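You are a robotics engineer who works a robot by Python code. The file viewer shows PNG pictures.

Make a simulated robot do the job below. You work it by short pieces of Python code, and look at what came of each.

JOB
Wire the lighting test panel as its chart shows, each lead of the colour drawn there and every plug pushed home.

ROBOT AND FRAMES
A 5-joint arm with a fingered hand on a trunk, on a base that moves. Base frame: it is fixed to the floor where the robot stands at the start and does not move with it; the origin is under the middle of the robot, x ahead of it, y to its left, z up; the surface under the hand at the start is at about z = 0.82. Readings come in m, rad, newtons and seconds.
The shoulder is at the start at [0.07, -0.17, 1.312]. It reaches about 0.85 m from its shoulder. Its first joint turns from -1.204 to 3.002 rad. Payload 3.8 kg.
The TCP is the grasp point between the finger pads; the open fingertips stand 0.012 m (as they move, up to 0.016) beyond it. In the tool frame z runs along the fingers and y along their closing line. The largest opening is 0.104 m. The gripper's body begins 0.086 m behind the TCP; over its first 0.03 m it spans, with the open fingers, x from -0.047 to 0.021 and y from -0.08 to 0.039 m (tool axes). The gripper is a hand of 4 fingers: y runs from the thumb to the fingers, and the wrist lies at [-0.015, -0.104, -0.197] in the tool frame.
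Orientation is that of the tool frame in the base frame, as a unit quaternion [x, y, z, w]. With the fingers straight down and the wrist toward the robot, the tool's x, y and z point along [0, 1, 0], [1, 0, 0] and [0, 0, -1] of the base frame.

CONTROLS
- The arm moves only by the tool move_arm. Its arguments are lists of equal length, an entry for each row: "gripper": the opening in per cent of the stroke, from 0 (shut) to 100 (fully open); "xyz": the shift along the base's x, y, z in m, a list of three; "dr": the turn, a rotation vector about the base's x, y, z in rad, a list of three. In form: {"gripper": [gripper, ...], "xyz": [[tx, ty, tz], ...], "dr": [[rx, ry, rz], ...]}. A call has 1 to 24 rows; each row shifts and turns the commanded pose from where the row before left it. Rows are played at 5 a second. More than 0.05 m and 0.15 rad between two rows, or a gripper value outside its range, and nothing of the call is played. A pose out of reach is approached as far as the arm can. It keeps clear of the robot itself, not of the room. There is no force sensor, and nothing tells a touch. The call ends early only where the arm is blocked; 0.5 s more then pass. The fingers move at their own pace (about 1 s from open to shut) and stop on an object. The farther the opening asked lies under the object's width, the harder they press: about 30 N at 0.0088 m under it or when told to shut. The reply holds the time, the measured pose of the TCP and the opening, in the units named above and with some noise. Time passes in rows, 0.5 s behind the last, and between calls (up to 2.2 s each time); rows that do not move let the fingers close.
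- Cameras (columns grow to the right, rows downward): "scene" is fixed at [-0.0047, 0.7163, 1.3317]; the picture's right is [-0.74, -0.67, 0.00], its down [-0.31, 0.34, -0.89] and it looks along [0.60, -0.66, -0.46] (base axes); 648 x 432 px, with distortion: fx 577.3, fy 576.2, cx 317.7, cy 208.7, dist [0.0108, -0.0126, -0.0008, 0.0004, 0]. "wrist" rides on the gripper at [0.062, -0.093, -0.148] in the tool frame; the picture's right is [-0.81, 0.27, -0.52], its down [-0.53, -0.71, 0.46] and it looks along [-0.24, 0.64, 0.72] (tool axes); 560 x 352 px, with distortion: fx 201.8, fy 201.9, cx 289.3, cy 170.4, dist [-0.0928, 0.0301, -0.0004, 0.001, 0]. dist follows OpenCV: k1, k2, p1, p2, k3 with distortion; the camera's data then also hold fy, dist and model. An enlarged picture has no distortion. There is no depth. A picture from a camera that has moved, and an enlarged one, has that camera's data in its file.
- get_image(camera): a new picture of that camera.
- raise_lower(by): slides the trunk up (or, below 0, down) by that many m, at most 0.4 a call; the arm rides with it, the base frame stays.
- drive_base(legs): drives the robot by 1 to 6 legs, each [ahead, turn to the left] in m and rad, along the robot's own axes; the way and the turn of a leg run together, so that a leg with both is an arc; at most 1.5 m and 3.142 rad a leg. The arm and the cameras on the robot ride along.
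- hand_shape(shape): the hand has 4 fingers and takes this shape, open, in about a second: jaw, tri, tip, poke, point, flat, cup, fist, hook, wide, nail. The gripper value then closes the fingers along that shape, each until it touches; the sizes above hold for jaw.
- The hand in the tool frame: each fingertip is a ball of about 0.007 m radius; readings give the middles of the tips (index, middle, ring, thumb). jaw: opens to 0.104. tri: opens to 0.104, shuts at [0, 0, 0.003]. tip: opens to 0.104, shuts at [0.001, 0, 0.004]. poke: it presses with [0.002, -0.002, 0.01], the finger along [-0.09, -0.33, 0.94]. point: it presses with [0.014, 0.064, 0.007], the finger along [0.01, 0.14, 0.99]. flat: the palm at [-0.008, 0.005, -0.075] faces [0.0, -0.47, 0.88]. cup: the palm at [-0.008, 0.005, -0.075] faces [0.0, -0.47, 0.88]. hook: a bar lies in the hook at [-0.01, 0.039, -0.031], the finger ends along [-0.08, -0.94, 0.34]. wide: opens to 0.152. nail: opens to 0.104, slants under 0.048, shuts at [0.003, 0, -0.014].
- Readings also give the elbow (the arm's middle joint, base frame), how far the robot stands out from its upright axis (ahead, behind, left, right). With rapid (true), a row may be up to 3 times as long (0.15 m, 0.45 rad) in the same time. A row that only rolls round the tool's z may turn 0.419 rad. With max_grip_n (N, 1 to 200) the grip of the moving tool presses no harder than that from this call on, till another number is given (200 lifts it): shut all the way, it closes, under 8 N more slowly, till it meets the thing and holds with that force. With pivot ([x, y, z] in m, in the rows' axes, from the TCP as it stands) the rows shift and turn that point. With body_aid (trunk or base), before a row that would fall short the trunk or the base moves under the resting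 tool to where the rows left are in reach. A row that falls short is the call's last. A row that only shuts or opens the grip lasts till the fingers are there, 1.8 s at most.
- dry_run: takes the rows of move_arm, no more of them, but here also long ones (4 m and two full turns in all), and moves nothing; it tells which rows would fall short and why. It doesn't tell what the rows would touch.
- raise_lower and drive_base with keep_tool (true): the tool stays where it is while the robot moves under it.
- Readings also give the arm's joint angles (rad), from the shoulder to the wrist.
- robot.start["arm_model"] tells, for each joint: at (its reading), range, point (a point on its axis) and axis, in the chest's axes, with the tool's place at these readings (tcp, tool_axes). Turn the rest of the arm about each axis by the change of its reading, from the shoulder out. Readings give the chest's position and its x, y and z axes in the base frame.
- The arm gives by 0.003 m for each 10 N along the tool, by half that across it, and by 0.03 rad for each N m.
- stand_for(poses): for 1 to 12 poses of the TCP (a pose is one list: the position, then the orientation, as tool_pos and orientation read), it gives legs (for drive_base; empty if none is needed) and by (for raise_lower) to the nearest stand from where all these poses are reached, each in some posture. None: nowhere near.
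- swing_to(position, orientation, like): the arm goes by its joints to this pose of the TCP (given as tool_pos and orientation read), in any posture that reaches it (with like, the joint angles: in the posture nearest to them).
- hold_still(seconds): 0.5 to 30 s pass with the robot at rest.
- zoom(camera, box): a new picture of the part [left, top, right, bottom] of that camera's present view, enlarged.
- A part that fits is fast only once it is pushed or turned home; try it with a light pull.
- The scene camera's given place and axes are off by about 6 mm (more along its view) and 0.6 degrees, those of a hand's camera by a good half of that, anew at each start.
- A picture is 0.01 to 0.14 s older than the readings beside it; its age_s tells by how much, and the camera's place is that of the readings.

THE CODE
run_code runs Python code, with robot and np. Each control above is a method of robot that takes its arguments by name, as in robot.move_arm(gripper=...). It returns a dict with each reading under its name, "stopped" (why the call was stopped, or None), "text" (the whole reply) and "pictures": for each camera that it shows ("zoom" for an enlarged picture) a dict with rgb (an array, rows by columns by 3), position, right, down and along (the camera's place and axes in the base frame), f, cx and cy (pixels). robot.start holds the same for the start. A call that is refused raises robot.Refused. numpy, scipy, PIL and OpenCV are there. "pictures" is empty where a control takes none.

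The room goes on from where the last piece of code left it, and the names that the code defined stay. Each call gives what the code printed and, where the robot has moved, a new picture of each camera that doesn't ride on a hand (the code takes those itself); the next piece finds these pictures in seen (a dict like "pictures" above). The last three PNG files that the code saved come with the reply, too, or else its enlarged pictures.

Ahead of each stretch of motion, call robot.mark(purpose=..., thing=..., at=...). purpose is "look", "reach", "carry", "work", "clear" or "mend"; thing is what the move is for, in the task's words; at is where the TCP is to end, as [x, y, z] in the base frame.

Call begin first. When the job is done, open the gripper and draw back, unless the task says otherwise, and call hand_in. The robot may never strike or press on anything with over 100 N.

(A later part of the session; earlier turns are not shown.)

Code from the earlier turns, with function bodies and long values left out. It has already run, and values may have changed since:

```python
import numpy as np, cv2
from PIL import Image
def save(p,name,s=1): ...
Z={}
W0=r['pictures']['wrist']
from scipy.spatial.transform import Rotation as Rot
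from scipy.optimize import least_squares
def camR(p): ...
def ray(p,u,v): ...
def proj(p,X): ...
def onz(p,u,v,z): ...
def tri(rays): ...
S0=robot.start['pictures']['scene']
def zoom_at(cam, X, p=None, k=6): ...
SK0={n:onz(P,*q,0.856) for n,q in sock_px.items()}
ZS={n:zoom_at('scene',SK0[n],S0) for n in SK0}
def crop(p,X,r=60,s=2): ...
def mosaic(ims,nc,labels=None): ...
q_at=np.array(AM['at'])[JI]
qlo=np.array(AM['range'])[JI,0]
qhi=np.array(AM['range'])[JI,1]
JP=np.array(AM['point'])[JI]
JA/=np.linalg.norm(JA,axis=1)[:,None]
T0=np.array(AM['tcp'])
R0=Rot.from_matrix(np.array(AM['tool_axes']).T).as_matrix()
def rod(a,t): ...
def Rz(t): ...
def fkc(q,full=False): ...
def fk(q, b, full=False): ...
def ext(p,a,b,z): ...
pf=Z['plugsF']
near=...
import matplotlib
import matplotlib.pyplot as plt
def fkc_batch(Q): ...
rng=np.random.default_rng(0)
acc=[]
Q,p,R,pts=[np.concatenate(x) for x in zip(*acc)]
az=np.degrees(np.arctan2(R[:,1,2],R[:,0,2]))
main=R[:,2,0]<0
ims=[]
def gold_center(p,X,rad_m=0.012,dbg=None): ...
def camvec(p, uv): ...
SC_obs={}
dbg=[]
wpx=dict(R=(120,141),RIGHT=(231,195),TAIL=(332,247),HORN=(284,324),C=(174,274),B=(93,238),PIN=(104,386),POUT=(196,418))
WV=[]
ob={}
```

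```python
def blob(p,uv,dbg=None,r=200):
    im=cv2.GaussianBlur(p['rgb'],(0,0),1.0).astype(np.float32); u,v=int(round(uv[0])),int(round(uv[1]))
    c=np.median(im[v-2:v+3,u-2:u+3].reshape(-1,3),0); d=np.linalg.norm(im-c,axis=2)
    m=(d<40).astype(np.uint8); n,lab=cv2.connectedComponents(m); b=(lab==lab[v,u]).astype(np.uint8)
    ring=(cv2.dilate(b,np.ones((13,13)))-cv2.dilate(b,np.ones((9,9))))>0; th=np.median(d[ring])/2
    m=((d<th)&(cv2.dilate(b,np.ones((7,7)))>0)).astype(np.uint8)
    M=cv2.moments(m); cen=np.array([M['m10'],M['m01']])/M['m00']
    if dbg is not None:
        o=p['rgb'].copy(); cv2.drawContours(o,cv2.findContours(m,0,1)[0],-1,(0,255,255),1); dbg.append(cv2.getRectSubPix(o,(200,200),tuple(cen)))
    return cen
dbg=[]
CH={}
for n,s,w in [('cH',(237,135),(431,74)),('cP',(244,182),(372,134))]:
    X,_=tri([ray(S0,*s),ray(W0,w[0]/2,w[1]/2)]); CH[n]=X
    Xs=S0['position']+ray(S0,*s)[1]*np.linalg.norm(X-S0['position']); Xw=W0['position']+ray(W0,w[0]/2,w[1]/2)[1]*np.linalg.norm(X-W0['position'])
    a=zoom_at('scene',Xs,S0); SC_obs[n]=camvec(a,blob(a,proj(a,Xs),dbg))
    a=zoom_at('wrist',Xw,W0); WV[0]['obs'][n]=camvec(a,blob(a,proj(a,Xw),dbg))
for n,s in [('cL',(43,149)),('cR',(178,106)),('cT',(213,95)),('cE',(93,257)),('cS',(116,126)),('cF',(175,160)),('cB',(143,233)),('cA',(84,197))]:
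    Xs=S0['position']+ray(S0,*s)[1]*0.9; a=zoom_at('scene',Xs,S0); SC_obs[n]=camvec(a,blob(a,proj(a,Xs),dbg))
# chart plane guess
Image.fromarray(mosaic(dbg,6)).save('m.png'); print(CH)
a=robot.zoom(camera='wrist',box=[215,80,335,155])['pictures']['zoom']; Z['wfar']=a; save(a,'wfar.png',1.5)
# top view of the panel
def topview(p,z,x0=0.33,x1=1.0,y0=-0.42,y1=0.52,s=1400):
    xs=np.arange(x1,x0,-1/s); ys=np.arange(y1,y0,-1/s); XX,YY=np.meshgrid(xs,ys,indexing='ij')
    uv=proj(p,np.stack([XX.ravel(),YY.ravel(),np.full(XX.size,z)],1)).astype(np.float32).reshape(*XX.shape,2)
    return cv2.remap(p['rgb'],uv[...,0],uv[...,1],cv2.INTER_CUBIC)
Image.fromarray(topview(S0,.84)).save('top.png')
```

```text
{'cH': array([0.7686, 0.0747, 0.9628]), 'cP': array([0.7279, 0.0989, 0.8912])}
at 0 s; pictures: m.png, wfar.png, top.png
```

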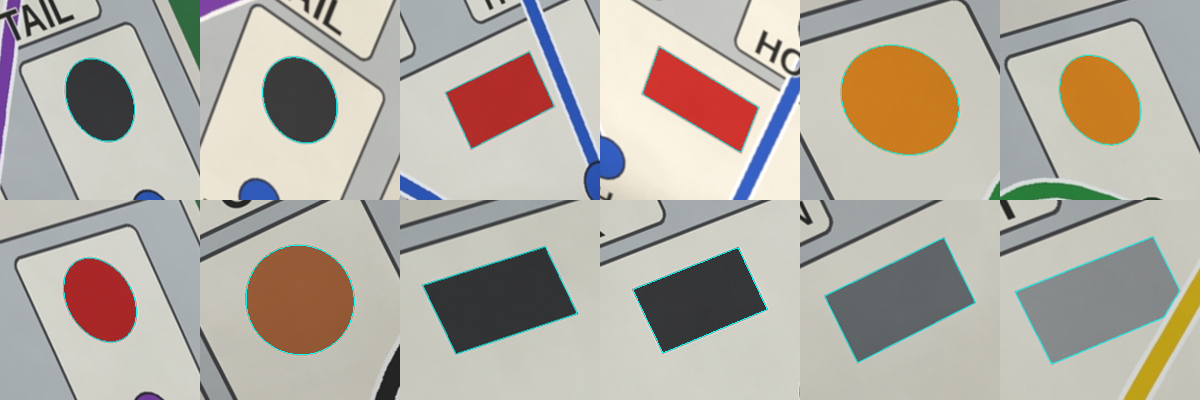

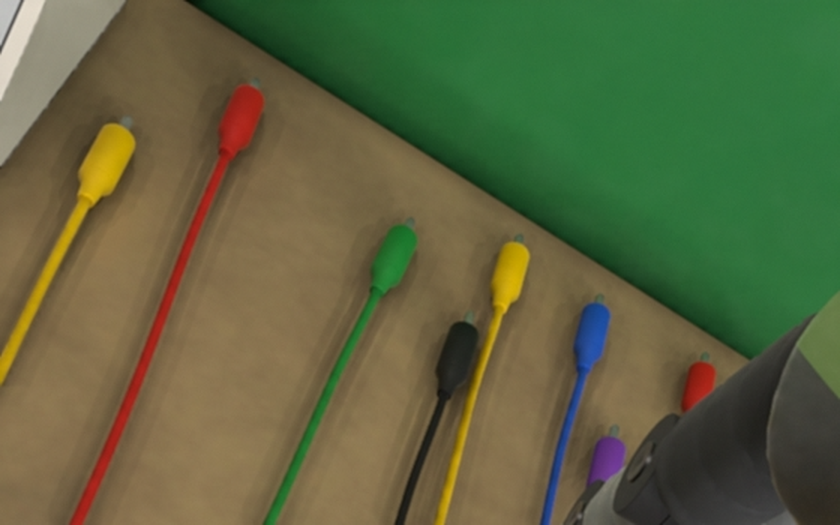

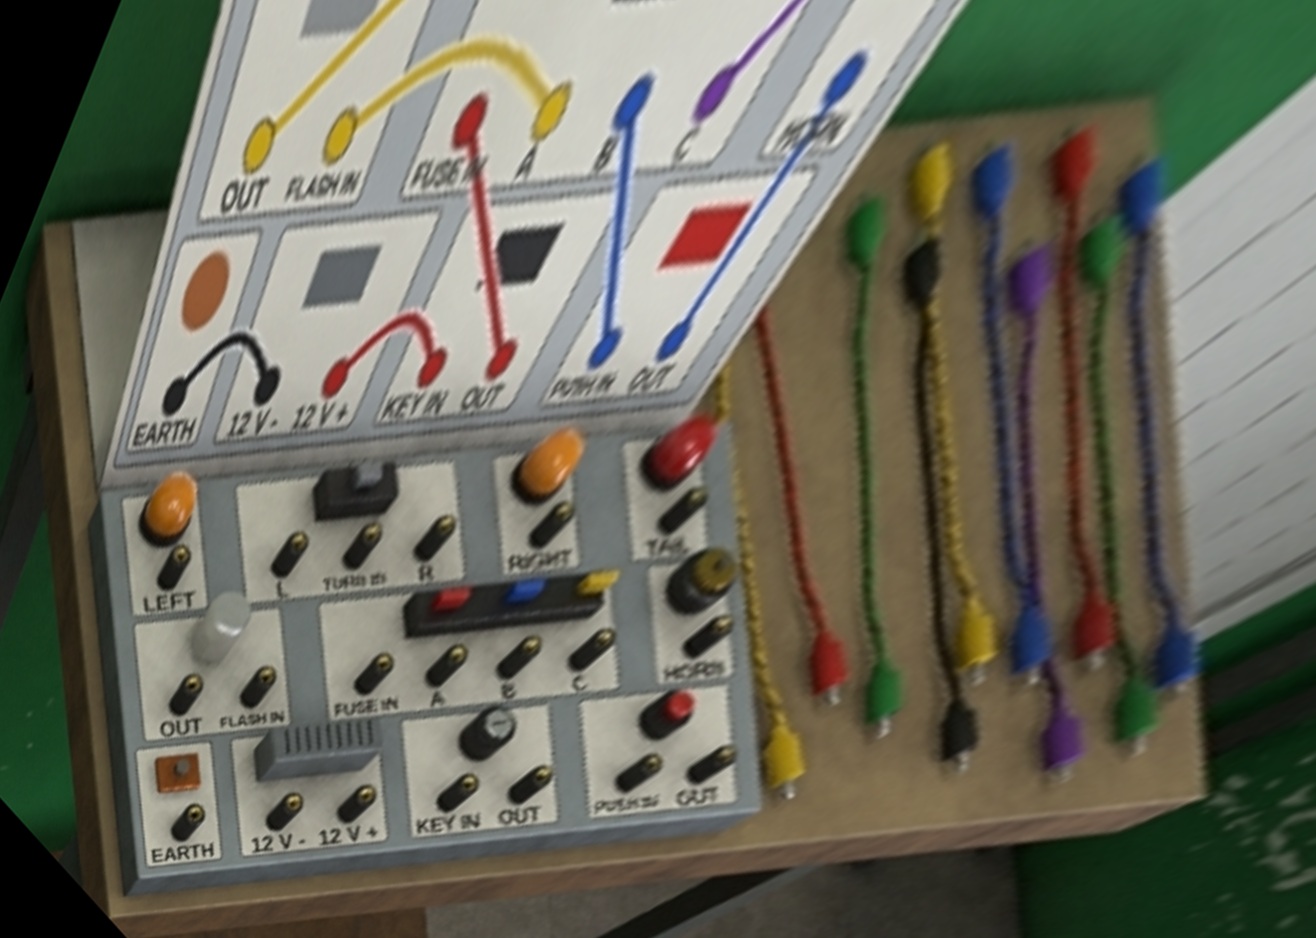

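```python
def pose_of(r): return np.array(r['tool_pos']),Rot.from_quat(r['orientation']).as_matrix()
pn=Z['plugsN']; w1=Z['w1']; wf=Z['wfar']
h=lambda a:(np.array(a)+.5)/1.5-.5
LOOSE={}
for n,s,w in [('ty1',(433,582),(134,283)),('tr1',(263,438),(359,133)),('tg1',(426,413),(425,240)),('tk',(645,369),(536,390)),('ty2',(441,274),(635,224)),('tp',(817,279),(714,496))]:
    SC_obs[n]=camvec(pn,h(s)); WV[0]['obs'][n]=camvec(w1,h(w))
for n,s,w in [('fg1',(54,338),(410,222)),('fy2',(80,251),(519,239)),('fb1',(205,205),(599,298)),('fr2',(325,135),(706,357)),('fp',(475,244),(614,430))]:
    SC_obs[n]=camvec(pf,h(s)); WV[0]['obs'][n]=camvec(wf,h(w))
tp,tR=pose_of(robot.start); ft=np.array(robot.start['fingertips'])
SC_known=[(tp+tR@ft[3],camvec(Z['hand'],h((526,578))),0.0012),(tp+tR@ft[0],camvec(Z['hand'],h((204,507))),0.0012)]
SOCK=list(SK0); Rs0=Rot.from_matrix(camR(S0)).as_matrix(); ps0=np.array(S0['position'])
CAL=dict(s=np.zeros(6),w=np.zeros(6)); PT={n:SK0[n].copy() for n in SOCK}
def cam_apply(pos,R,d): # d in camera axes: shift, rotvec
    R=Rot.from_matrix(R).as_matrix(); return pos+R.T@d[:3], Rot.from_rotvec(d[3:]).as_matrix().T@R
def bundle(sp=0.0004,sr=0.002,verbose=True):
    names=[n for n in SC_obs if n not in SOCK and any(n in v['obs'] for v in WV)]
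    for n in names:
        if n not in PT:
            v=[v for v in WV if n in v['obs']][0]; PT[n]=tri([(ps0,Rs0.T@SC_obs[n]),(v['pos'],v['R'].T@v['obs'][n])])[0]
    nv=len(WV)
    x0=np.concatenate([CAL['s'],CAL['w'],np.zeros(6*nv),[PT['A'][2]]]+[PT[n][:2] for n in SOCK]+[PT[n] for n in names])
    def unpack(x):
        k=12+6*nv; P_={n:np.array([x[k+1+2*i],x[k+2+2*i],x[k]]) for i,n in enumerate(SOCK)}; k+=1+2*len(SOCK)
        P_.update({n:x[k+3*i:k+3*i+3] for i,n in enumerate(names)}); return P_
    def res(x,rep=False):
        P_=unpack(x); r=[x[:3]/[.005,.005,.009],x[3:6]/.008,x[6:9]/.003,x[9:12]/.005]
        pos,R=cam_apply(ps0,Rs0,x[:6]); e1=[]
        def er(pos,R,X,o): c=R@(X-pos); return np.cross(c/np.linalg.norm(c),o)
        for n in P_: e1.append(er(pos,R,P_[n],SC_obs[n])/(.0002 if n[0] not in 'tf' else .0005))
        for X,o,s in SC_known: e1.append(er(pos,R,X,o)*np.linalg.norm(X-pos)/s)
        r+=e1; out=[np.abs(e1).max()]
        for j,v in enumerate(WV):
            d=x[12+6*j:18+6*j]; k=v.get('k',1); r+=[d[:3]/sp*k,d[3:]/sr*k]; pos,R=cam_apply(v['pos'],v['R'],x[6:12]+d)
            e=[er(pos,R,P_[n],o)/(.0006 if n[0] not in 'tf' else .0015) for n,o in v['obs'].items() if n in P_]; r+=e; out.append(np.abs(e).max())
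        tz=[P_[n][2] for n in names if n[0] in 'tf']
        r.append((np.array(tz)-np.mean(tz))/.0005); r.append([(np.mean(tz)-.8262)/.004])
        return out if rep else np.concatenate(r)
    s=least_squares(res,x0,loss='soft_l1',f_scale=2,x_scale=0.001)
    CAL['s']=s.x[:6];CAL['w']=s.x[6:12]; PT.update(unpack(s.x))
    for j,v in enumerate(WV): v['d']=s.x[12+6*j:18+6*j]
    if verbose:
        C=np.linalg.inv(s.jac.T@s.jac); sd=np.sqrt(np.diag(C))
        print('scene',CAL['s'],sd[:6]);print('wrist',CAL['w'],sd[6:12]);print('maxres',np.round(res(s.x,True),1),'cost',s.cost); k=12+6*nv; print('z',s.x[k],sd[k],'A',PT['A'],sd[k+19:k+21])
bundle()
for n in PT: print(n,PT[n])
for a,b in [('L','TURN'),('TURN','R'),('FUSE','A'),('A','B'),('B','C'),('PIN','POUT'),('VM','VP'),('FOUT','FLASH'),('KIN','KOUT')]: print(a,b,np.linalg.norm(PT[a]-PT[b]))
```

```text
scene [ 0.0052 -0.001   0.0035 -0.0105  0.     -0.0075] [0.004  0.002  0.0068 0.0014 0.0035 0.0021]
wrist [ 0.0025 -0.0008 -0.0044 -0.0023 -0.0001  0.0071] [0.0026 0.0015 0.0025 0.0031 0.0032 0.0038]
maxres [0.4 0.4] cost 5.523748949621064
z 0.8530130863231753 0.002227651727553343 A [0.5029 0.2135 0.853 ] [0.0026 0.0031]
LEFT [0.5704 0.4027 0.853 ]
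L [0.5792 0.3227 0.853 ]
TURN [0.5845 0.2728 0.853 ]
R [0.59   0.2228 0.853 ]
RIGHT [0.5987 0.1429 0.853 ]
TAIL [0.6085 0.053  0.853 ]
HORN [0.5225 0.0337 0.853 ]
C [0.5139 0.1136 0.853 ]
B [0.5085 0.1635 0.853 ]
A [0.5029 0.2135 0.853 ]
FUSE [0.4975 0.2635 0.853 ]
FLASH [0.4888 0.3434 0.853 ]
FOUT [0.4834 0.3933 0.853 ]
EARTH [0.3956 0.391  0.853 ]
VM [0.4029 0.3241 0.853 ]
VP [0.4084 0.2741 0.853 ]
KIN [0.4159 0.2042 0.853 ]
KOUT [0.4214 0.1543 0.853 ]
PIN [0.4296 0.0792 0.853 ]
POUT [0.435  0.0293 0.853 ]
cH [0.7703 0.0743 0.9569]
cP [0.727  0.0981 0.8864]
ty1 [ 0.4317 -0.057   0.8243]
tr1 [ 0.4989 -0.0872  0.8243]
tg1 [ 0.4773 -0.1247  0.8242]
tk [ 0.4504 -0.1813  0.8242]
ty2 [ 0.5155 -0.1909  0.8243]
tp [ 0.4437 -0.2552  0.8242]
fg1 [ 0.8572 -0.0995  0.8243]
fy2 [ 0.893  -0.1432  0.8242]
fb1 [ 0.892  -0.1875  0.8242]
fr2 [ 0.9041 -0.246   0.8242]
fp [ 0.8224 -0.216   0.8242]
L TURN 0.05016595293316332
TURN R 0.0503554259678366
FUSE A 0.05026662864658102
A B 0.050325977933316196
B C 0.050203736506501305
PIN POUT 0.0501927483755763
VM VP 0.050255624181560814
FOUT FLASH 0.05018438425210492
KIN KOUT 0.05025008868391829
at 0 s; pictures: none, as the robot has not moved
```

```python
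def fix(p,cam):
    q=dict(p); pos,R=cam_apply(np.array(p['position']),camR(p),CAL['s' if cam=='scene' else 'w'])
    q['position']=pos; q['right'],q['down'],q['along']=R; return q
ZT=0.8182; ZP=0.8242
pnf=fix(pn,'scene'); pff=fix(pf,'scene')
back=dict(y1=(226,520),r1=(72,384),g1=(242,351),k=(457,314),y2=(264,225),b1=(354,180),p=(633,228),r2=(417,116),g2=(666,144),b2=(597,74))
NP={}
for n in near:
    a=onz(pnf,*h(near[n]),ZP); b=onz(pnf,*h(back[n]),ZP); d=(a-b)/np.linalg.norm(a-b); NP[n]=(a,d); print(n,a,np.degrees(np.arctan2(d[1],d[0]))%360,np.linalg.norm(a-b))
def ptool(beta): return np.array([-np.sin(beta),0,np.cos(beta)])
def grasp_R(d,beta,psi=0):
    d=d/np.linalg.norm(d); y=np.cross([0,0,1.],d); y/=np.linalg.norm(y); y=rod(d,psi)@y
    w=np.cross(y,d)  # 'down' side of the plug
    z=np.cos(beta)*d+np.sin(beta)*w; return np.stack([np.cross(y,z),y,z],1)
def ik(resf,seeds,extra_lo=(),extra_hi=(),mg=0.03):
    best=None
    lo=np.r_[qlo+mg,extra_lo];hi=np.r_[qhi-mg,extra_hi]
    for s in seeds:
        o=least_squares(resf,np.clip(s,lo+1e-4,hi-1e-4),bounds=(lo,hi),xtol=1e-9,ftol=1e-9,max_nfev=60)
        if best is None or o.cost<best.cost: best=o
    return best
def rotres(Ra,Rb): return Rot.from_matrix(Ra@Rb.T).as_rotvec()
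def ik_pick(X,d,b,b0=np.radians(47),seeds=None,hfree=True,w=1):
    def f(x):
        p,R=fk(x[:5],(b[0],b[1],b[2],x[5]))
        return np.r_[(p-X)*1000,rotres(R,grasp_R(d,x[6],x[7]))*200,(x[6]-b0)/.07*w,x[7]/.03*w,(x[5]-b[3])/(.3 if hfree else .001)]
    if seeds is None: seeds=[np.r_[s,b[3],b0,0] for s in ([0,.8,1,-1.9,-1.5],[0.3,.6,2,-1.5,-1.5],[.8,0.2,1,-1,-1.5])]
    return ik(f,seeds,[.9,.5,-.3],[1.48,1.2,.3])
for b in [(0,0.1,.8,1.31),(0,0.2,.8,1.31),(0,0.1,1.0,1.31),(0,0.0,1.0,1.31),(0,0,.6,1.31),(0,0,1.2,1.31)]:
    print(b)
    for n in ['y1','g1','y2','p','b2']:
        a,d=NP[n]; o=ik_pick(a-d*.03,d,b); print('  ',n,round(o.cost,1),o.x[:6],np.degrees(o.x[6:]).round(1),np.abs(o.fun[:3]).max().round(1))
```

```text
y1 [ 0.4302 -0.0574  0.8242] 189.55412069953215 0.05277312115071911
r1 [ 0.4971 -0.0874  0.8242] 190.08533640505874 0.05241714076301491
g1 [ 0.4758 -0.1252  0.8242] 184.47733143608684 0.052769885753822215
k [ 0.4486 -0.1811  0.8242] 186.85962942110245 0.05219716134511116
y2 [ 0.514  -0.1914  0.8242] 188.01735438117115 0.052027411942073984
b1 [ 0.5122 -0.2308  0.8242] 187.94815719789898 0.05202929690417997
p [ 0.4419 -0.2549  0.8242] 186.62069479454271 0.052148629940867344
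r2 [ 0.5222 -0.2754  0.8242] 185.57500647900065 0.052191254215483415
g2 [ 0.4627 -0.3079  0.8242] 187.41160481639878 0.0520737866976956
b2 [ 0.501  -0.3352  0.8242] 186.39568960421943 0.0520685229495407
(0, 0.1, 0.8, 1.31)
   y1 0.1 [ 0.2804  0.4462  0.5842 -1.769   1.6071  1.4472] [46.9  0. ] 0.0
   g1 0.1 [ 0.4911  0.5992  0.1653 -1.5735  1.4836  1.4106] [46.9  0. ] 0.0
   y2 0.0 [ 0.4694  0.727   0.2131 -1.5699  1.3248  1.366 ] [46.9  0. ] 0.0
   p 3.9 [ 0.3807  0.7339  0.0649 -1.4939  1.2877  1.3767] [38.8  3.1] 0.1
   b2 2.3 [ 0.4584  0.9838  0.0649 -1.5368  1.0214  1.2596] [39.3  1.5] 0.1
(0, 0.2, 0.8, 1.31)
   y1 0.1 [ 0.3597  0.5484  0.1638 -1.4181  1.4979  1.4604] [46.9  0. ] 0.0
   g1 1.1 [ 0.4718  0.7507  0.0649 -1.5251  1.306   1.3639] [42.7  1.6] 0.1
   y2 0.3 [ 0.4854  0.893   0.0649 -1.4664  1.1402  1.3096] [44.5  0.6] 0.0
   p 12.7 [ 0.3182  0.9324  0.0649 -1.58    0.9986  1.2727] [29.   3.8] 0.2
   b2 3.7 [ 0.4714  1.2671  0.0649 -1.5735  0.6979  1.1104] [36.5  0.5] 0.2
(0, 0.1, 1.0, 1.31)
   y1 12.9 [ 0.3714  0.4888  0.0649 -1.4058  1.8002  1.48  ] [52.7  8.1] 0.2
   g1 24.9 [ 0.4542  0.7726  0.0649 -1.8663  1.3     1.3069] [28.6  8.9] 0.5
   y2 14.1 [ 0.4335  0.9169  0.0649 -1.7865  1.082   1.2597] [28.6  4.4] 0.3
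   p 146.1 [ 0.2057  0.8187  0.0649 -1.7314  1.3171  1.2995] [28.6 17.2] 3.5
   b2 142.8 [ 0.1873  1.1021  0.0649 -1.7458  1.0323  1.1586] [28.6 17.2] 5.9
(0, 0.0, 1.0, 1.31)
   y1 1.9 [ 0.5215  0.427   0.0649 -1.5543  1.7592  1.4586] [48.2  3.1] 0.1
   g1 11.5 [ 0.5783  0.648   0.0649 -1.8718  1.4499  1.3404] [33.3  5.6] 0.3
   y2 5.1 [ 0.5384  0.7577  0.0649 -1.7433  1.3219  1.3278] [36.8  3.2] 0.2
   p 44.8 [ 0.349   0.7165  0.0649 -1.7995  1.3899  1.3385] [28.6 13.7] 0.6
   b2 33.8 [ 0.3428  0.9483  0.0649 -1.7858  1.132   1.2443] [28.6 11.3] 0.8
(0, 0, 0.6, 1.31)
   y1 46.5 [ 0.2462  0.2633  1.1667 -1.9771  1.617   1.4024] [ 58.8 -15.5] 0.4
   g1 16.6 [ 0.3314  0.3913  1.008  -1.9771  1.6163  1.382 ] [58.2 -8.5] 0.2
   y2 10.6 [ 0.3287  0.522   1.0446 -1.9771  1.5024  1.3444] [59.9 -5.6] 0.2
   p 0.3 [ 0.1877  0.5418  0.9846 -1.9771  1.4712  1.3774] [49.4 -0.9] 0.0
   b2 0.0 [ 0.328   0.7316  0.8255 -1.9703  1.2505  1.2984] [47. -0.] 0.0
(0, 0, 1.2, 1.31)
   y1 146.0 [ 0.4717  0.5774  0.0649 -1.9771  1.6361  1.3524] [30.8 17.2] 3.4
   g1 11058.1 [-1.1219  0.8311  1.6744 -0.6566 -2.972   1.4103] [ 68.8 -17.2] 22.3
   y2 125.4 [ 0.3643  0.8892  0.0649 -1.9685  1.2975  1.2477] [28.6 17.2] 4.7
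   p 1361.7 [ 0.1687  0.7379  0.0649 -1.8434  1.407   1.3109] [28.6 17.2] 11.3
   b2 1702.6 [ 0.0913  0.9759  0.0649 -1.8571  1.1547  1.1947] [28.6 17.2] 18.4
at 0 s; pictures: none, as the robot has not moved
```

```python
robot.mark(purpose='reach',thing='plug of the first green lead',at=[0.506,-0.123,0.826])
r=robot.hand_shape(shape='tip'); print(r['text']); LAST=r
def zoomb(cam,b): return fix(robot.zoom(camera=cam,box=[float(x) for x in b])['pictures']['zoom'],cam)
Z['hand2']=zoomb('scene',[395,0,545,125]); save(Z['hand2'],'hand.png',1.5)
W1=robot.get_image(camera='wrist')['pictures']['wrist']; print(W1['position'],W1['along'])
Z['hand2w']=zoomb('wrist',[220,90,440,310]); save(Z['hand2w'],'handw.png',1.5)
```

```text
time_s: 0.9
tool_pos: [0.4764, -0.1513, 1.032]
orientation: [0.705, 0.709, 0.003, -0.001]
width: 0.1033
shape: tip
fingertips: [[0.001, 0.0588, 0.0027], [-0.0089, -0.0029, -0.0416], [-0.0254, -0.0074, -0.0499], [-0.0003, -0.0594, 0.0013]]
joint angles: [0.316, -0.009, 0.0, 2.302, 0.0, -1.97, -0.002]
elbow: [0.2029, -0.1685, 1.0004]
trunk travel left (down, up): [-0.765, 0.175]
robot x, y, heading: [-0.0, -0.0003, 0.006]
stands out: [0.542, 0.272, 0.309, 0.309]
chest position: [-0.0002, 0.0007, 1.3118]
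chest axes: [[1.0, 0.0, 0.0], [0.0, 1.0, 0.0001], [0.0, -0.0001, 1.0]]
[ 0.3817 -0.0918  1.18  ] [ 0.6459 -0.2348 -0.7264]
at 1 s; pictures: scene, hand.png, handw.png
```

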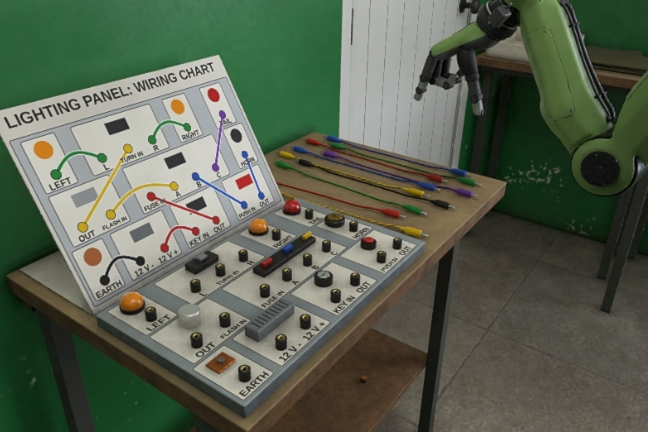

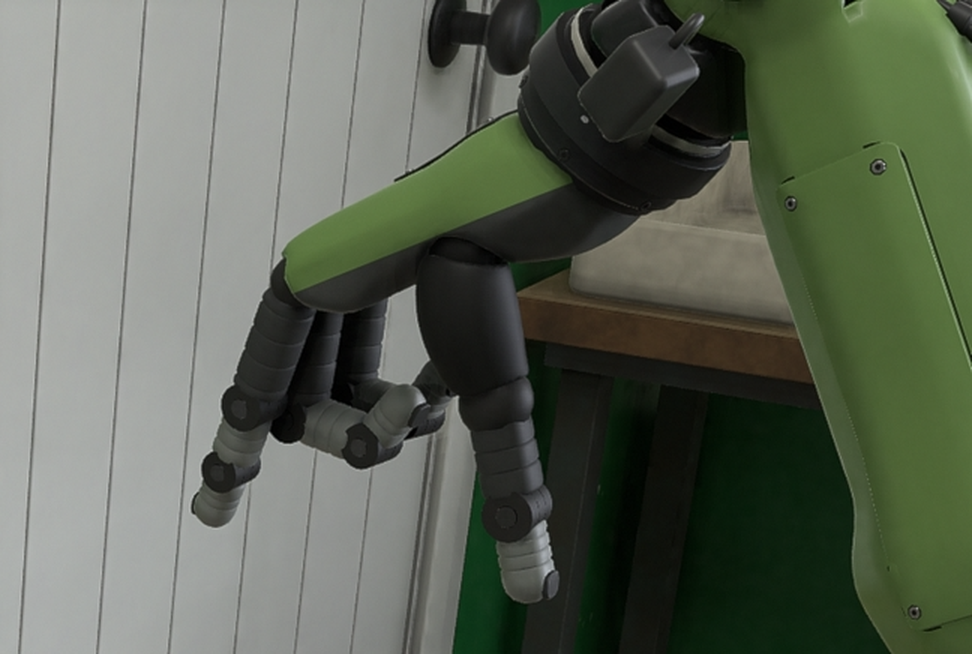

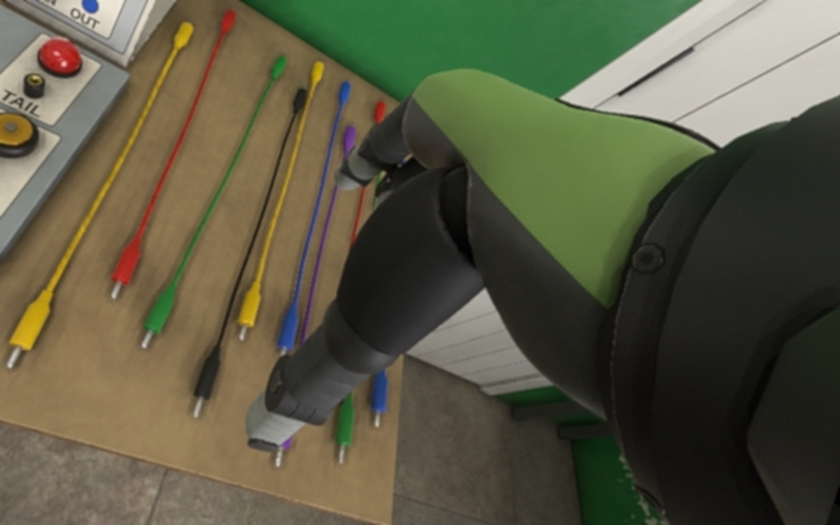

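```python
S1=fix(seen['scene'],'scene'); W1f=fix(W1,'wrist')
def scene_tiles(box,k=3):
    w=648/k;hh=432/k; T=[]
    for u in np.arange(box[0],box[2]-1,w*.9):
        for v in np.arange(box[1],box[3]-1,hh*.9):
            u_=min(u,648-w);v_=min(v,432-hh); T.append(zoomb('scene',[u_,v_,u_+w,v_+hh]))
    return T
def topview2(T,z,x0,x1,y0,y1,s):
    xs=np.arange(x1,x0,-1/s); ys=np.arange(y1,y0,-1/s); XX,YY=np.meshgrid(xs,ys,indexing='ij'); Pn=np.stack([XX.ravel(),YY.ravel(),np.full(XX.size,z)],1)
    o=np.zeros((*XX.shape,3),np.uint8)
    for p in T:
        uv=proj(p,Pn).astype(np.float32).reshape(*XX.shape,2); H,W=p['rgb'].shape[:2]
        m=(uv[...,0]>1)&(uv[...,0]<W-2)&(uv[...,1]>1)&(uv[...,1]<H-2)&(((Pn-p['position'])@p['along']).reshape(XX.shape)>0)
        o[m]=cv2.remap(p['rgb'],uv[...,0],uv[...,1],cv2.INTER_CUBIC)[m]
    for g in np.arange(-1,1.2,.05):
        if x0<g<x1: r_=int((x1-g)*s); cv2.line(o,(0,r_),(12,r_),(255,0,255)); cv2.putText(o,'%.2f'%g,(14,r_+4),0,.4,(255,0,255))
        if y0<g<y1: c=int((y1-g)*s); cv2.line(o,(c,0),(c,12),(255,0,255)); cv2.putText(o,'%.2f'%g,(c-14,24),0,.4,(255,0,255))
    return o
Pf=fix(Z['panel'],'scene')
print('label corner',tri([ray(Pf,555,162),ray(W1f,22.5/2-.25,410/2-.25)]))
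print('label corner2',tri([ray(Pf,606,97),ray(W1f,224/2-.25,465/2-.25)]))
T=scene_tiles([80,185,440,425],4)
o=topview2(T,0.838,.34,.70,-.06,.48,2400)
Image.fromarray(o).save('top.png')
for n,b in dict(a=[105,245,265,385],b=[235,190,395,295]).items(): Z['pn'+n]=zoomb('scene',b); save(Z['pn'+n],n+'.png',1.5)
```

```text
label corner (array([0.4012, 0.1016, 0.8338]), [np.float64(0.004380875615785361), np.float64(0.004380875615785413)])
label corner2 (array([ 0.4176, -0.0015,  0.8417]), [np.float64(0.0011412058650124802), np.float64(0.001141205865012397)])
at 1 s; pictures: top.png, a.png, b.png
```

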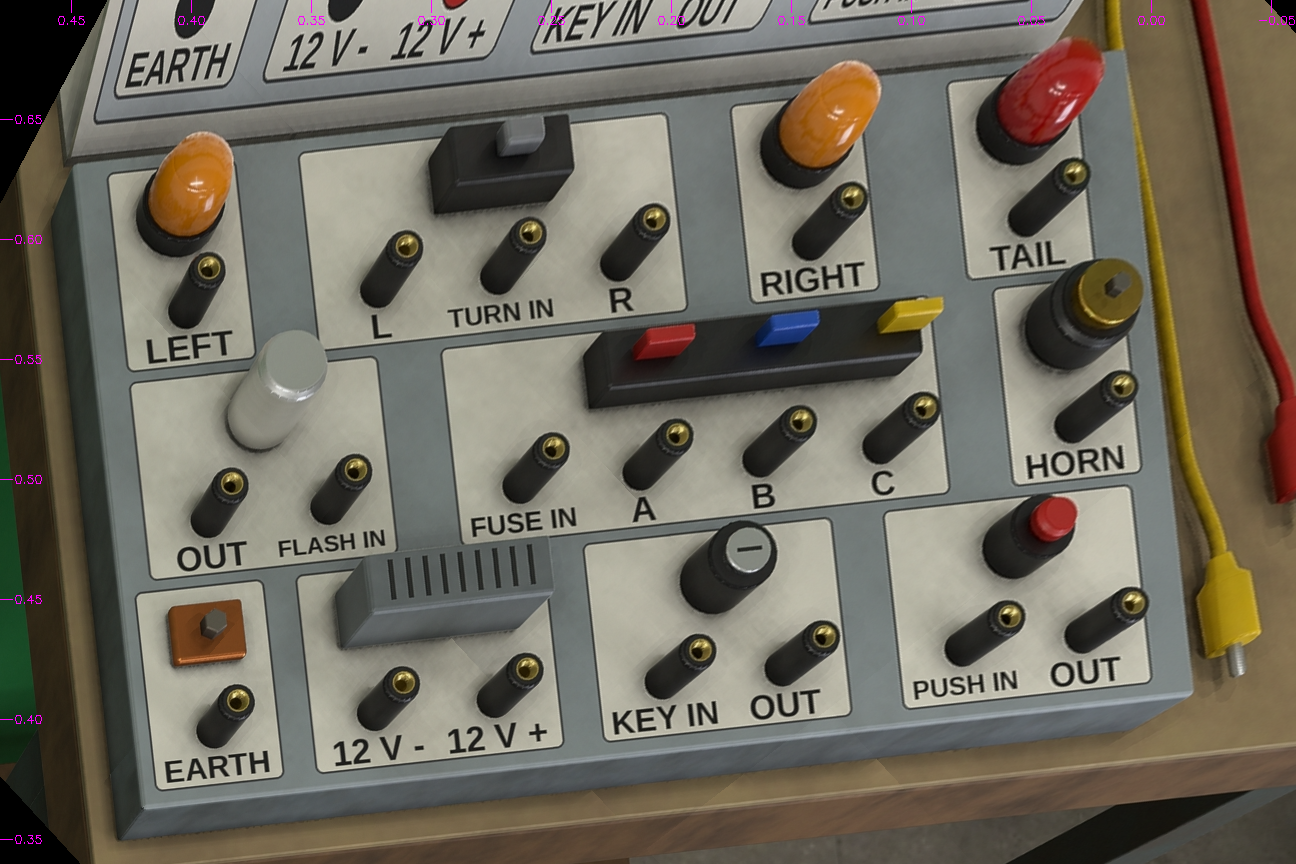

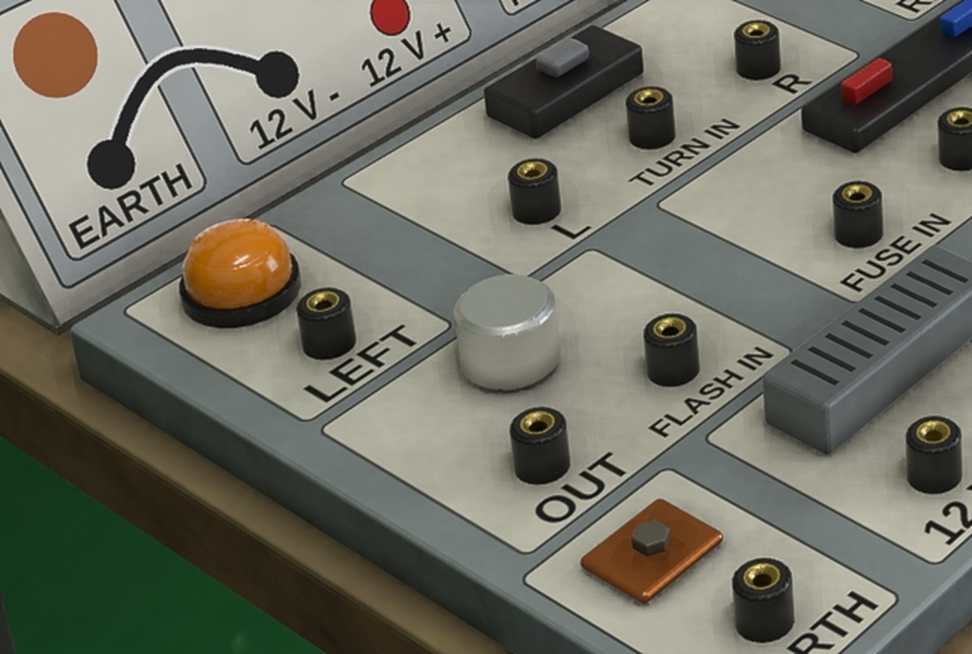

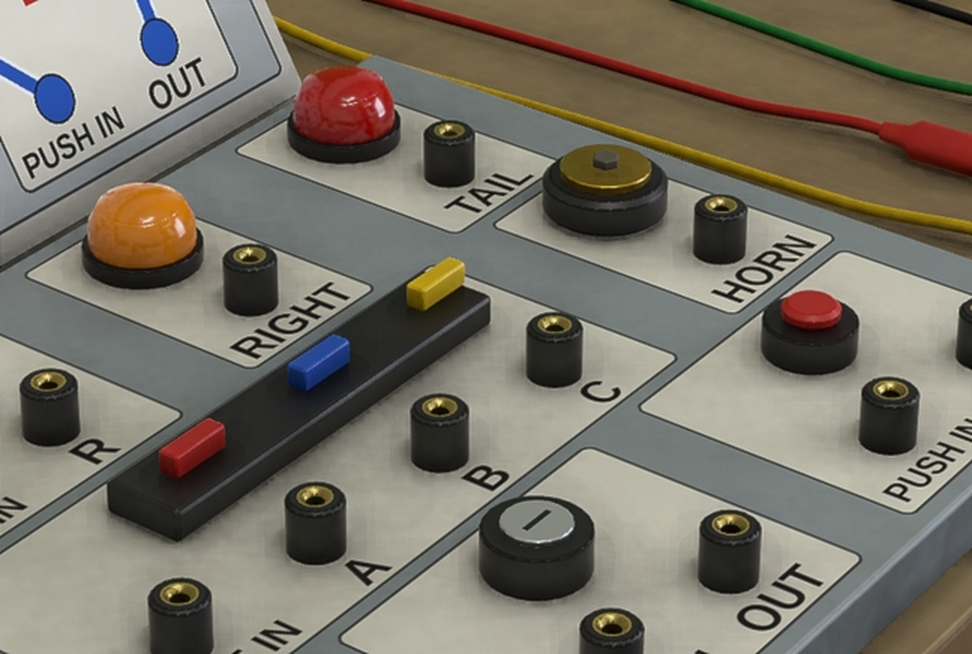

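```python
tp,tR=pose_of(LAST)
def ontoolx(p,uv,x):
    o,d=ray(p,*h(uv)); o=tR.T@(o-tp); d=tR.T@d; return o+d*(x-o[0])/d[0]
for n,uv,x in [('iMCP',(292,280),.008),('iPIP',(245,405),.005),('iDIP',(228,468),.003),('itip',(213,508),.001),('mPIP',(295,418),-.010),('mDIP',(372,440),-.010),('mtip',(405,405),-.009),('rPIP',(355,395),-.027),('rDIP',(425,412),-.026),('tCMC',(465,265),0),('tMCP',(493,403),0),('tIP',(515,512),0),('ttip',(526,578),0),('flange',(620,130),-.015),('cam',(635,85),.062)]:
    print(n,ontoolx(Z['hand2'],uv,x))
```

```text
iMCP [ 0.008   0.0321 -0.0783]
iPIP [ 0.005   0.0467 -0.0346]
iDIP [ 0.003   0.0521 -0.0118]
itip [0.001  0.0576 0.0035]
mPIP [-0.01    0.0362 -0.0293]
mDIP [-0.01    0.0067 -0.0276]
mtip [-0.009  -0.0042 -0.0414]
rPIP [-0.027   0.0244 -0.036 ]
rDIP [-0.026  -0.0026 -0.0356]
tCMC [ 0.     -0.0237 -0.0905]
tMCP [-0.     -0.0394 -0.0503]
tIP [ 0.    -0.052 -0.018]
ttip [ 0.     -0.0589  0.0019]
flange [-0.015  -0.0607 -0.1338]
cam [ 0.062  -0.0995 -0.16  ]
at 1 s; pictures: none, as the robot has not moved
```

```python
def chain(pts,rs,step=0.007):
    o=[]
    for i in range(len(pts)-1):
        a,b=np.array(pts[i]),np.array(pts[i+1]); n=max(1,int(np.linalg.norm(b-a)/step))
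        for t in np.linspace(0,1,n,endpoint=False): o.append(np.r_[a+(b-a)*t,rs[i]+(rs[i+1]-rs[i])*t])
    o.append(np.r_[pts[-1],rs[-1]]); return o
def hand_spheres(w=0.014):
    a=w/2
    S=chain([(.001,a+.007,.004),(.003,a+.014,-.011),(.005,.022+a*.6,-.032),(.008,.032,-.078)],[.007,.008,.009,.011])
    S+=chain([(0,-a-.007,.003),(0,-a-.013,-.017),(0,-.022-a*.4,-.049),(0,-.024,-.09)],[.0075,.009,.011,.016])
    nf=len(S)
    S+=chain([(-.009,-.003,-.042),(-.01,.008,-.028),(-.01,.036,-.03),(-.01,.032,-.078)],[.007,.008,.009,.011])
    S+=chain([(-.025,-.007,-.05),(-.026,0,-.036),(-.028,.026,-.036),(-.028,.026,-.08)],[.007,.008,.009,.011])
    for x in (0.005,-0.03): S+=chain([(x,.025,-.085),(x*.6-.006,-.045,-.12)],[.016,.026],.02)
    S+=chain([(-.015,-.061,-.134),(-.015,-.1045,-.197)],[.042,.045],.02)
    S+=[np.array([.066,-.103,-.160,.023])]
    return np.array(S),nf
PYAW=np.radians(6.25); PR=Rz(PYAW); PO=np.array([0.3646,0.420,0])
def sbox(X,c,hs,R=PR):
    q=np.abs((X-c)@R)-hs; return np.linalg.norm(np.maximum(q,0),axis=1)+np.minimum(q.max(1),0)
def scyl(X,c,r,z1):
    q=np.stack([np.hypot(X[:,0]-c[0],X[:,1]-c[1])-r,X[:,2]-z1],1); return np.linalg.norm(np.maximum(q,0),axis=1)+np.minimum(q.max(1),0)
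DEV=dict(lampL=(.611,.405,.018,.026),lampR=(.639,.145,.018,.026),lampT=(.649,.055,.018,.026),can=(.527,.371,.014,.024),horn=(.564,.035,.018,.016),key=(.458,.1825,.014,.015),button=(.472,.057,.013,.017),plate=(.435,.395,.018,.007))
BOX=dict(switch=(.624,.274,.012,.025,.016),fuses=(.547,.17,.01,.066,.016),batt=(.444,.303,.011,.036,.018))
PLUGGED=set(); OFF=np.zeros(3)
def env(X,plugged=None,skip=()):
    X=X-OFF
    zp=0.838; D={}
    D['table']=sbox(X,np.array([.648,.075,.8182-.02]),np.array([.262,.425,.02]))
    D['panel']=sbox(X,PO+PR@[.134,-.22,0]+[0,0,zp-.01],np.array([.134,.22,.01]))
    Rc=PR@rod([0,1.,0],np.radians(30)); D['chart']=sbox(X,PO+PR@[.291+.5*.18,-.22,0]+[0,0,zp+.866*.18]+Rc@[.004,0,0],np.array([.004,.225,.19]),Rc)
    D['wall']=0.585-((X-PO)@PR)[:,0]
    for n,(x,y,r,hh) in DEV.items(): D[n]=scyl(X,(x,y),r,zp+hh)
    for n,(x,y,a,b,hh) in BOX.items(): D[n]=sbox(X,np.array([x,y,zp]),np.array([a,b,hh]))
    pl=PLUGGED if plugged is None else plugged
    for n in SOCK: D[n]=scyl(X,PT[n]-OFF,.0078,zp+.015+(0.042 if n in pl else 0))
    for n in skip: D.pop(n,None)
    return D
def clear(q,b,w=.014,plugged=None,skip=(),tips=True):
    p,R,pts=fk(q,b,True); S,nf=hand_spheres(w)
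    if not tips: S=S[S[:,2]<-.008]
    X=S[:,:3]@R.T+p; r=S[:,3]
    A=np.array(chain([pts[2],pts[3]],[.06,.05],.04)); X=np.r_[X,A[:,:3]]; r=np.r_[r,A[:,3]]
    D=env(X,plugged,skip); n=min(D,key=lambda k:(D[k]-r).min()); i=np.argmin(D[n]-r)
    return round(float((D[n]-r).min()),4),n,(S[i,:3].round(3).tolist() if i<len(S) else 'arm')
GC=np.array([0.0005,0,0.0035]); GS=0.032   # grip centre in the tool, its distance from the pin tip
def ik_ins(tip,b,pt,tipt,seeds=None,dirw=np.array([0,0,-1.]),mg=0.03):
    def f(x):
        p,R=fk(x,b); return np.r_[(p+R@tipt-tip)*1000,(R@pt-dirw)*300]
    return ik(f,seeds or [np.array([.5,.3,1.2,-.8,1.5])],mg=mg)
def azim(v): return np.degrees(np.arctan2(v[1],v[0]))
def ik_pick2(X,d,b,b0=np.radians(47)):
    def f(x):
        p,R=fk(x[:5],(b[0],b[1],x[5],b[3]))
        return np.r_[(p+R@GC-X)*1000,rotres(R,grasp_R(d,x[6],x[7]))*200,(x[6]-b0)/.07,x[7]/.03]
    return ik(f,[np.r_[.3,.6,.7,-1.8,1.5,.75,b0,0]],[0,.5,-.3],[2,1.2,.3],mg=.06)
for b in [(0,0,0,1.36),(0,0,0,1.41),(0.03,0.05,0,1.38),(0,0.08,0,1.38),(0.04,0.1,0,1.38)]:
    print(b)
    for n in NP:
        a,d=NP[n]; o=ik_pick2(a-d*GS+[0,0,.0015],d,b); print('  ',n,round(o.cost,1),o.x[:6].round(2),np.degrees(o.x[6:]).round(1),clear(o.x[:5],(b[0],b[1],o.x[5],b[3]),.024,tips=False,skip=['table']))
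```

```text
(0, 0, 0, 1.36)
   y1 21.3 [ 0.57  0.53  0.09 -1.95  1.49  1.04] [28.6  5.2] (-0.0279, 'panel', [0.066, -0.103, -0.16])
   r1 1.4 [ 0.51  0.56  0.41 -1.95  1.47  0.94] [40.3  0.1] (-0.0037, 'lampT', [0.066, -0.103, -0.16])
   g1 3.0 [ 0.53  0.56  0.34 -1.95  1.46  0.86] [37.3  0.2] (0.0152, 'panel', [0.066, -0.103, -0.16])
   k 9.4 [ 0.44  0.6   0.33 -1.95  1.32  0.86] [29.8  0.5] (0.0393, 'panel', [0.066, -0.103, -0.16])
   y2 0.0 [ 0.42  0.62  0.57 -1.89  1.43  0.79] [47.  0.] (0.0629, 'chart', [0.066, -0.103, -0.16])
   b1 0.0 [ 0.41  0.65  0.55 -1.84  1.39  0.77] [47.  0.] (0.0992, 'chart', [0.066, -0.103, -0.16])
   p 6.8 [ 0.33  0.63  0.51 -1.95  1.28  0.76] [32.3  0.1] (0.1135, 'panel', [0.066, -0.103, -0.16])
   r2 0.1 [ 0.54  0.75  0.14 -1.56  1.35  0.82] [48.5 -0. ] (0.1472, 'chart', [0.066, -0.103, -0.16])
   g2 0.0 [ 0.25  0.64  0.83 -1.91  1.35  0.61] [47. -0.] (0.1746, 'panel', [0.066, -0.103, -0.16])
   b2 0.0 [ 0.45  0.75  0.26 -1.58  1.29  0.74] [47. -0.] (0.2055, 'chart', [0.066, -0.103, -0.16])
(0, 0, 0, 1.41)
   y1 1.8 [ 0.44  0.41  0.48 -1.95  1.6   0.89] [39.5  0.1] (0.005, 'panel', [0.0, -0.025, -0.025])
   r1 0.0 [ 0.58  0.56  0.11 -1.62  1.58  0.98] [47.9 -0. ] (0.0162, 'lampT', [0.066, -0.103, -0.16])
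   g1 0.0 [ 0.51  0.5   0.33 -1.77  1.6   0.83] [47. -0.] (0.0352, 'lampT', [0.066, -0.103, -0.16])
   k 0.0 [ 0.29  0.49  0.72 -1.9   1.55  0.73] [47.  0.] (0.0648, 'panel', [0.066, -0.103, -0.16])
   y2 0.8 [ 0.53  0.63  0.13 -1.51  1.51  0.88] [51.9 -0.1] (0.0712, 'chart', [0.066, -0.103, -0.16])
   b1 0.9 [ 0.5   0.65  0.14 -1.47  1.48  0.84] [52.4 -0.1] (0.1066, 'chart', [0.066, -0.103, -0.16])
   p 0.0 [ 0.25  0.55  0.71 -1.83  1.47  0.67] [47. -0.] (0.1259, 'panel', [0.066, -0.103, -0.16])
   r2 3.7 [ 0.51  0.68  0.14 -1.39  1.49  0.78] [57.9 -0.1] (0.1563, 'chart', [0.066, -0.103, -0.16])
   g2 0.0 [ 0.35  0.63  0.38 -1.6   1.39  0.71] [47. -0.] (0.1746, 'panel', [0.066, -0.103, -0.16])
   b2 2.8 [ 0.46  0.7   0.15 -1.34  1.42  0.72] [56.4  0. ] (0.2145, 'chart', [0.066, -0.103, -0.16])
(0.03, 0.05, 0, 1.38)
   y1 47.2 [ 0.44  0.51  0.14 -1.95  1.58  1.04] [28.6 12.5] (-0.0234, 'panel', [0.066, -0.103, -0.16])
   r1 2.4 [ 0.41  0.54  0.5  -1.95  1.44  0.87] [38.2  0. ] (-0.0076, 'lampT', [0.066, -0.103, -0.16])
   g1 3.7 [ 0.42  0.54  0.45 -1.95  1.43  0.78] [36.2  0.1] (0.0124, 'panel', [0.066, -0.103, -0.16])
   k 8.7 [ 0.32  0.57  0.49 -1.95  1.32  0.77] [30.5  0.3] (0.0399, 'panel', [0.066, -0.103, -0.16])
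   y2 0.0 [ 0.33  0.6   0.65 -1.85  1.42  0.72] [47. -0.] (0.0629, 'chart', [0.066, -0.103, -0.16])
   b1 0.0 [ 0.33  0.63  0.6  -1.79  1.38  0.7 ] [47. -0.] (0.0992, 'chart', [0.066, -0.103, -0.16])
   p 1.7 [ 0.19  0.59  0.82 -1.95  1.34  0.6 ] [40.1 -0.6] (0.1196, 'panel', [0.066, -0.103, -0.16])
   r2 0.1 [ 0.48  0.73  0.15 -1.49  1.33  0.75] [48.4 -0. ] (0.1471, 'chart', [0.066, -0.103, -0.16])
   g2 0.0 [ 0.19  0.64  0.81 -1.81  1.33  0.56] [47. -0.] (0.1746, 'panel', [0.066, -0.103, -0.16])
   b2 0.0 [ 0.43  0.75  0.16 -1.43  1.27  0.7 ] [47.9  0. ] (0.2063, 'chart', [0.066, -0.103, -0.16])
(0, 0.08, 0, 1.38)
   y1 10.5 [ 0.43  0.53  0.32 -1.95  1.38  0.91] [28.8  0.7] (-0.0158, 'panel', [0.066, -0.103, -0.16])
   r1 0.0 [ 0.37  0.57  0.63 -1.9   1.48  0.81] [47. -0.] (0.0137, 'lampT', [0.066, -0.103, -0.16])
   g1 0.0 [ 0.36  0.55  0.67 -1.92  1.49  0.71] [47.  0.] (0.0352, 'lampT', [0.066, -0.103, -0.16])
   k 0.0 [ 0.23  0.57  0.87 -1.95  1.44  0.64] [47. -0.] (0.0648, 'panel', [0.066, -0.103, -0.16])
   y2 0.1 [ 0.5   0.72  0.15 -1.52  1.37  0.83] [48.5 -0. ] (0.0653, 'chart', [0.066, -0.103, -0.16])
   b1 0.3 [ 0.48  0.74  0.15 -1.47  1.34  0.79] [50.3 -0. ] (0.1034, 'chart', [0.066, -0.103, -0.16])
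   p 0.0 [ 0.22  0.63  0.78 -1.83  1.36  0.58] [47.  0.] (0.1259, 'panel', [0.066, -0.103, -0.16])
   r2 3.4 [ 0.5   0.76  0.15 -1.36  1.37  0.72] [57.4  0.1] (0.1554, 'chart', [0.066, -0.103, -0.16])
   g2 0.0 [ 0.34  0.72  0.4  -1.57  1.27  0.64] [47.  0.] (0.1746, 'panel', [0.066, -0.103, -0.16])
   b2 3.6 [ 0.46  0.78  0.16 -1.29  1.32  0.65] [57.7  0.2] (0.2156, 'chart', [0.066, -0.103, -0.16])
(0.04, 0.1, 0, 1.38)
   y1 80.5 [ 0.34  0.54  0.18 -1.95  1.6   1.03] [28.6 17.2] (-0.0186, 'horn', [-0.015, -0.061, -0.134])
   r1 3.0 [ 0.34  0.56  0.58 -1.95  1.39  0.81] [37.3 -0.1] (-0.0087, 'lampT', [0.066, -0.103, -0.16])
   g1 3.5 [ 0.35  0.56  0.55 -1.95  1.39  0.73] [36.4  0. ] (0.0132, 'panel', [0.066, -0.103, -0.16])
   k 6.3 [ 0.24  0.59  0.64 -1.95  1.3   0.69] [33.  -0.1] (0.0424, 'panel', [0.066, -0.103, -0.16])
   y2 0.0 [ 0.3   0.63  0.66 -1.8   1.38  0.67] [47. -0.] (0.0629, 'chart', [0.066, -0.103, -0.16])
   b1 0.0 [ 0.31  0.67  0.57 -1.72  1.33  0.65] [47. -0.] (0.0992, 'chart', [0.066, -0.103, -0.16])
   p 0.0 [ 0.11  0.61  0.98 -1.9   1.37  0.51] [47.  0.] (0.1259, 'panel', [0.066, -0.103, -0.16])
   r2 0.3 [ 0.45  0.75  0.16 -1.43  1.3   0.7 ] [50.1  0. ] (0.1484, 'chart', [0.066, -0.103, -0.16])
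   g2 0.0 [ 0.19  0.68  0.73 -1.72  1.28  0.52] [47.  0.] (0.1746, 'panel', [0.066, -0.103, -0.16])
   b2 0.5 [ 0.41  0.78  0.17 -1.35  1.25  0.64] [50.9  0.1] (0.2088, 'chart', [0.066, -0.103, -0.16])
at 1 s; pictures: none, as the robot has not moved
```

```python
be=np.radians(47); pt=ptool(be); tipt=GC+pt*GS
ORDER=[('LEFT','L'),('FOUT','TURN'),('R','RIGHT'),('EARTH','VM'),('VP','KIN'),('FUSE','KOUT'),('FLASH','A'),('B','PIN'),('C','TAIL'),('HORN','POUT')]
for b in [(0,0,.83,1.41),(0,0,.65,1.36)]:
    print(b); pl=set()
    for pr in ORDER:
        pl|=set(pr)
        for n in pr:
            o=ik_ins(PT[n]-[0,0,.014],b,pt,tipt); p,R=fk(o.x,b)
            print('  %6s'%n,round(o.cost,1),o.x.round(2),round(azim(R[:,2])),clear(o.x,b,.022,pl-{n},skip=[n]))
```

```text
(0, 0, 0.83, 1.41)
    LEFT 0.0 [ 0.42  0.03  0.83 -0.26  1.09] 92 (0.0014, 'lampL', [0.001, 0.018, 0.004])
       L 0.0 [ 0.22  0.12  1.13 -0.36  1.2 ] 87 (0.0158, 'switch', [-0.028, 0.026, -0.036])
    FOUT 0.0 [ 0.19 -0.06  1.18 -0.37  0.99] 96 (0.0103, 'can', [-0.028, 0.026, -0.036])
    TURN 0.0 [ 0.11  0.2   1.25 -0.38  1.29] 85 (0.0125, 'switch', [0.001, 0.018, 0.004])
       R 0.0 [ 0.01  0.28  1.34 -0.38  1.4 ] 82 (-0.0067, 'RIGHT', [-0.028, 0.026, -0.065])
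   RIGHT 0.0 [-0.14  0.43  1.42 -0.33  1.57] 80 (0.0016, 'lampR', [0.001, 0.018, 0.004])
   EARTH 0.0 [ 0.01 -0.19  1.37 -0.4   0.84] 101 (-0.004, 'VM', [-0.025, -0.007, -0.05])
      VM 0.0 [-0.13 -0.11  1.54 -0.42  0.93] 97 (0.0108, 'batt', [0.001, 0.018, 0.004])
      VP 0.0 [-0.24 -0.03  1.64 -0.41  1.02] 94 (0.0019, 'KIN', [-0.025, -0.007, -0.05])
     KIN 0.0 [-0.37  0.11  1.73 -0.37  1.18] 92 (0.0166, 'KOUT', [-0.027, 0.017, -0.036])
    FUSE 0.0 [-0.09  0.12  1.5  -0.42  1.2 ] 90 (0.0158, 'fuses', [-0.028, 0.026, -0.036])
    KOUT 0.0 [-0.47  0.23  1.77 -0.31  1.31] 92 (0.0191, 'key', [0.001, 0.018, 0.004])
   FLASH 0.0 [ 0.07 -0.    1.33 -0.41  1.06] 93 (0.0038, 'FUSE', [-0.03, 0.025, -0.085])
       A 0.0 [-0.19  0.22  1.57 -0.4   1.31] 88 (0.0134, 'fuses', [0.001, 0.018, 0.004])
       B 0.0 [-0.29  0.32  1.61 -0.35  1.43] 87 (0.0134, 'fuses', [0.001, 0.018, 0.004])
     PIN 0.0 [-0.61  0.45  1.75 -0.15  1.5 ] 94 (0.0168, 'POUT', [-0.027, 0.009, -0.036])
       C 0.0 [-0.38  0.45  1.62 -0.27  1.56] 87 (0.0134, 'fuses', [0.001, 0.018, 0.004])
    TAIL 0.0 [-0.3   0.62  1.41 -0.19  1.78] 80 (0.0017, 'lampT', [0.001, 0.018, 0.004])
    HORN 0.0 [-0.53  0.65  1.56 -0.05  1.73] 91 (0.0109, 'horn', [0.001, 0.018, 0.004])
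    POUT 0.0 [-0.69  0.6   1.69  0.02  1.6 ] 99 (0.0171, 'button', [0.001, 0.018, 0.004])
(0, 0, 0.65, 1.36)
    LEFT 0.0 [ 0.47 -0.15  0.92 -0.41  0.9 ] 92 (0.0014, 'lampL', [0.001, 0.018, 0.004])
       L 0.0 [ 0.28 -0.06  1.23 -0.52  0.99] 86 (0.0159, 'TURN', [-0.027, 0.017, -0.036])
    FOUT 0.0 [ 0.22 -0.25  1.27 -0.52  0.77] 96 (0.0108, 'can', [-0.028, 0.026, -0.036])
    TURN 0.0 [ 0.19  0.01  1.36 -0.56  1.07] 83 (0.0126, 'switch', [0.001, 0.018, 0.004])
       R 0.0 [ 0.1   0.09  1.46 -0.58  1.17] 79 (-0.0082, 'RIGHT', [-0.028, 0.026, -0.065])
   RIGHT 0.0 [-0.02  0.25  1.58 -0.58  1.36] 74 (0.002, 'lampR', [0.001, 0.018, 0.004])
   EARTH 38.1 [ 0.03 -0.37  1.45 -0.54  0.61] 99 (-0.0067, 'VM', [-0.025, -0.007, -0.05])
      VM 0.0 [-0.12 -0.33  1.65 -0.57  0.67] 93 (0.0108, 'batt', [0.001, 0.018, 0.004])
      VP 0.0 [-0.21 -0.26  1.76 -0.57  0.76] 90 (-0.0001, 'KIN', [-0.028, 0.026, -0.065])
     KIN 0.0 [-0.33 -0.12  1.88 -0.56  0.92] 85 (0.0159, 'KOUT', [-0.027, 0.017, -0.036])
    FUSE 0.0 [-0.03 -0.08  1.62 -0.6   0.96] 86 (0.0159, 'A', [-0.027, 0.017, -0.036])
    KOUT 0.0 [-0.41  0.01  1.94 -0.54  1.07] 83 (0.0208, 'key', [0.001, 0.018, 0.004])
   FLASH 0.0 [ 0.12 -0.2   1.43 -0.56  0.83] 92 (0.0023, 'FUSE', [-0.03, 0.025, -0.085])
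       A 0.0 [-0.11  0.01  1.71 -0.6   1.07] 83 (0.0135, 'fuses', [0.001, 0.018, 0.004])
       B 0.0 [-0.2   0.12  1.78 -0.59  1.2 ] 80 (0.0136, 'fuses', [0.001, 0.018, 0.004])
     PIN 0.0 [-0.53  0.26  1.98 -0.46  1.33] 82 (0.0159, 'POUT', [-0.028, 0.026, -0.036])
       C 0.0 [-0.28  0.25  1.82 -0.56  1.35] 78 (0.0137, 'fuses', [0.001, 0.018, 0.004])
    TAIL 0.0 [-0.17  0.45  1.64 -0.53  1.6 ] 70 (0.0026, 'lampT', [0.001, 0.018, 0.004])
    HORN 0.0 [-0.42  0.5   1.83 -0.44  1.61] 77 (0.0111, 'horn', [0.001, 0.018, 0.004])
    POUT 0.0 [-0.63  0.47  1.97 -0.34  1.51] 85 (0.0197, 'button', [0.001, 0.018, 0.004])
at 1 s; pictures: none, as the robot has not moved
```

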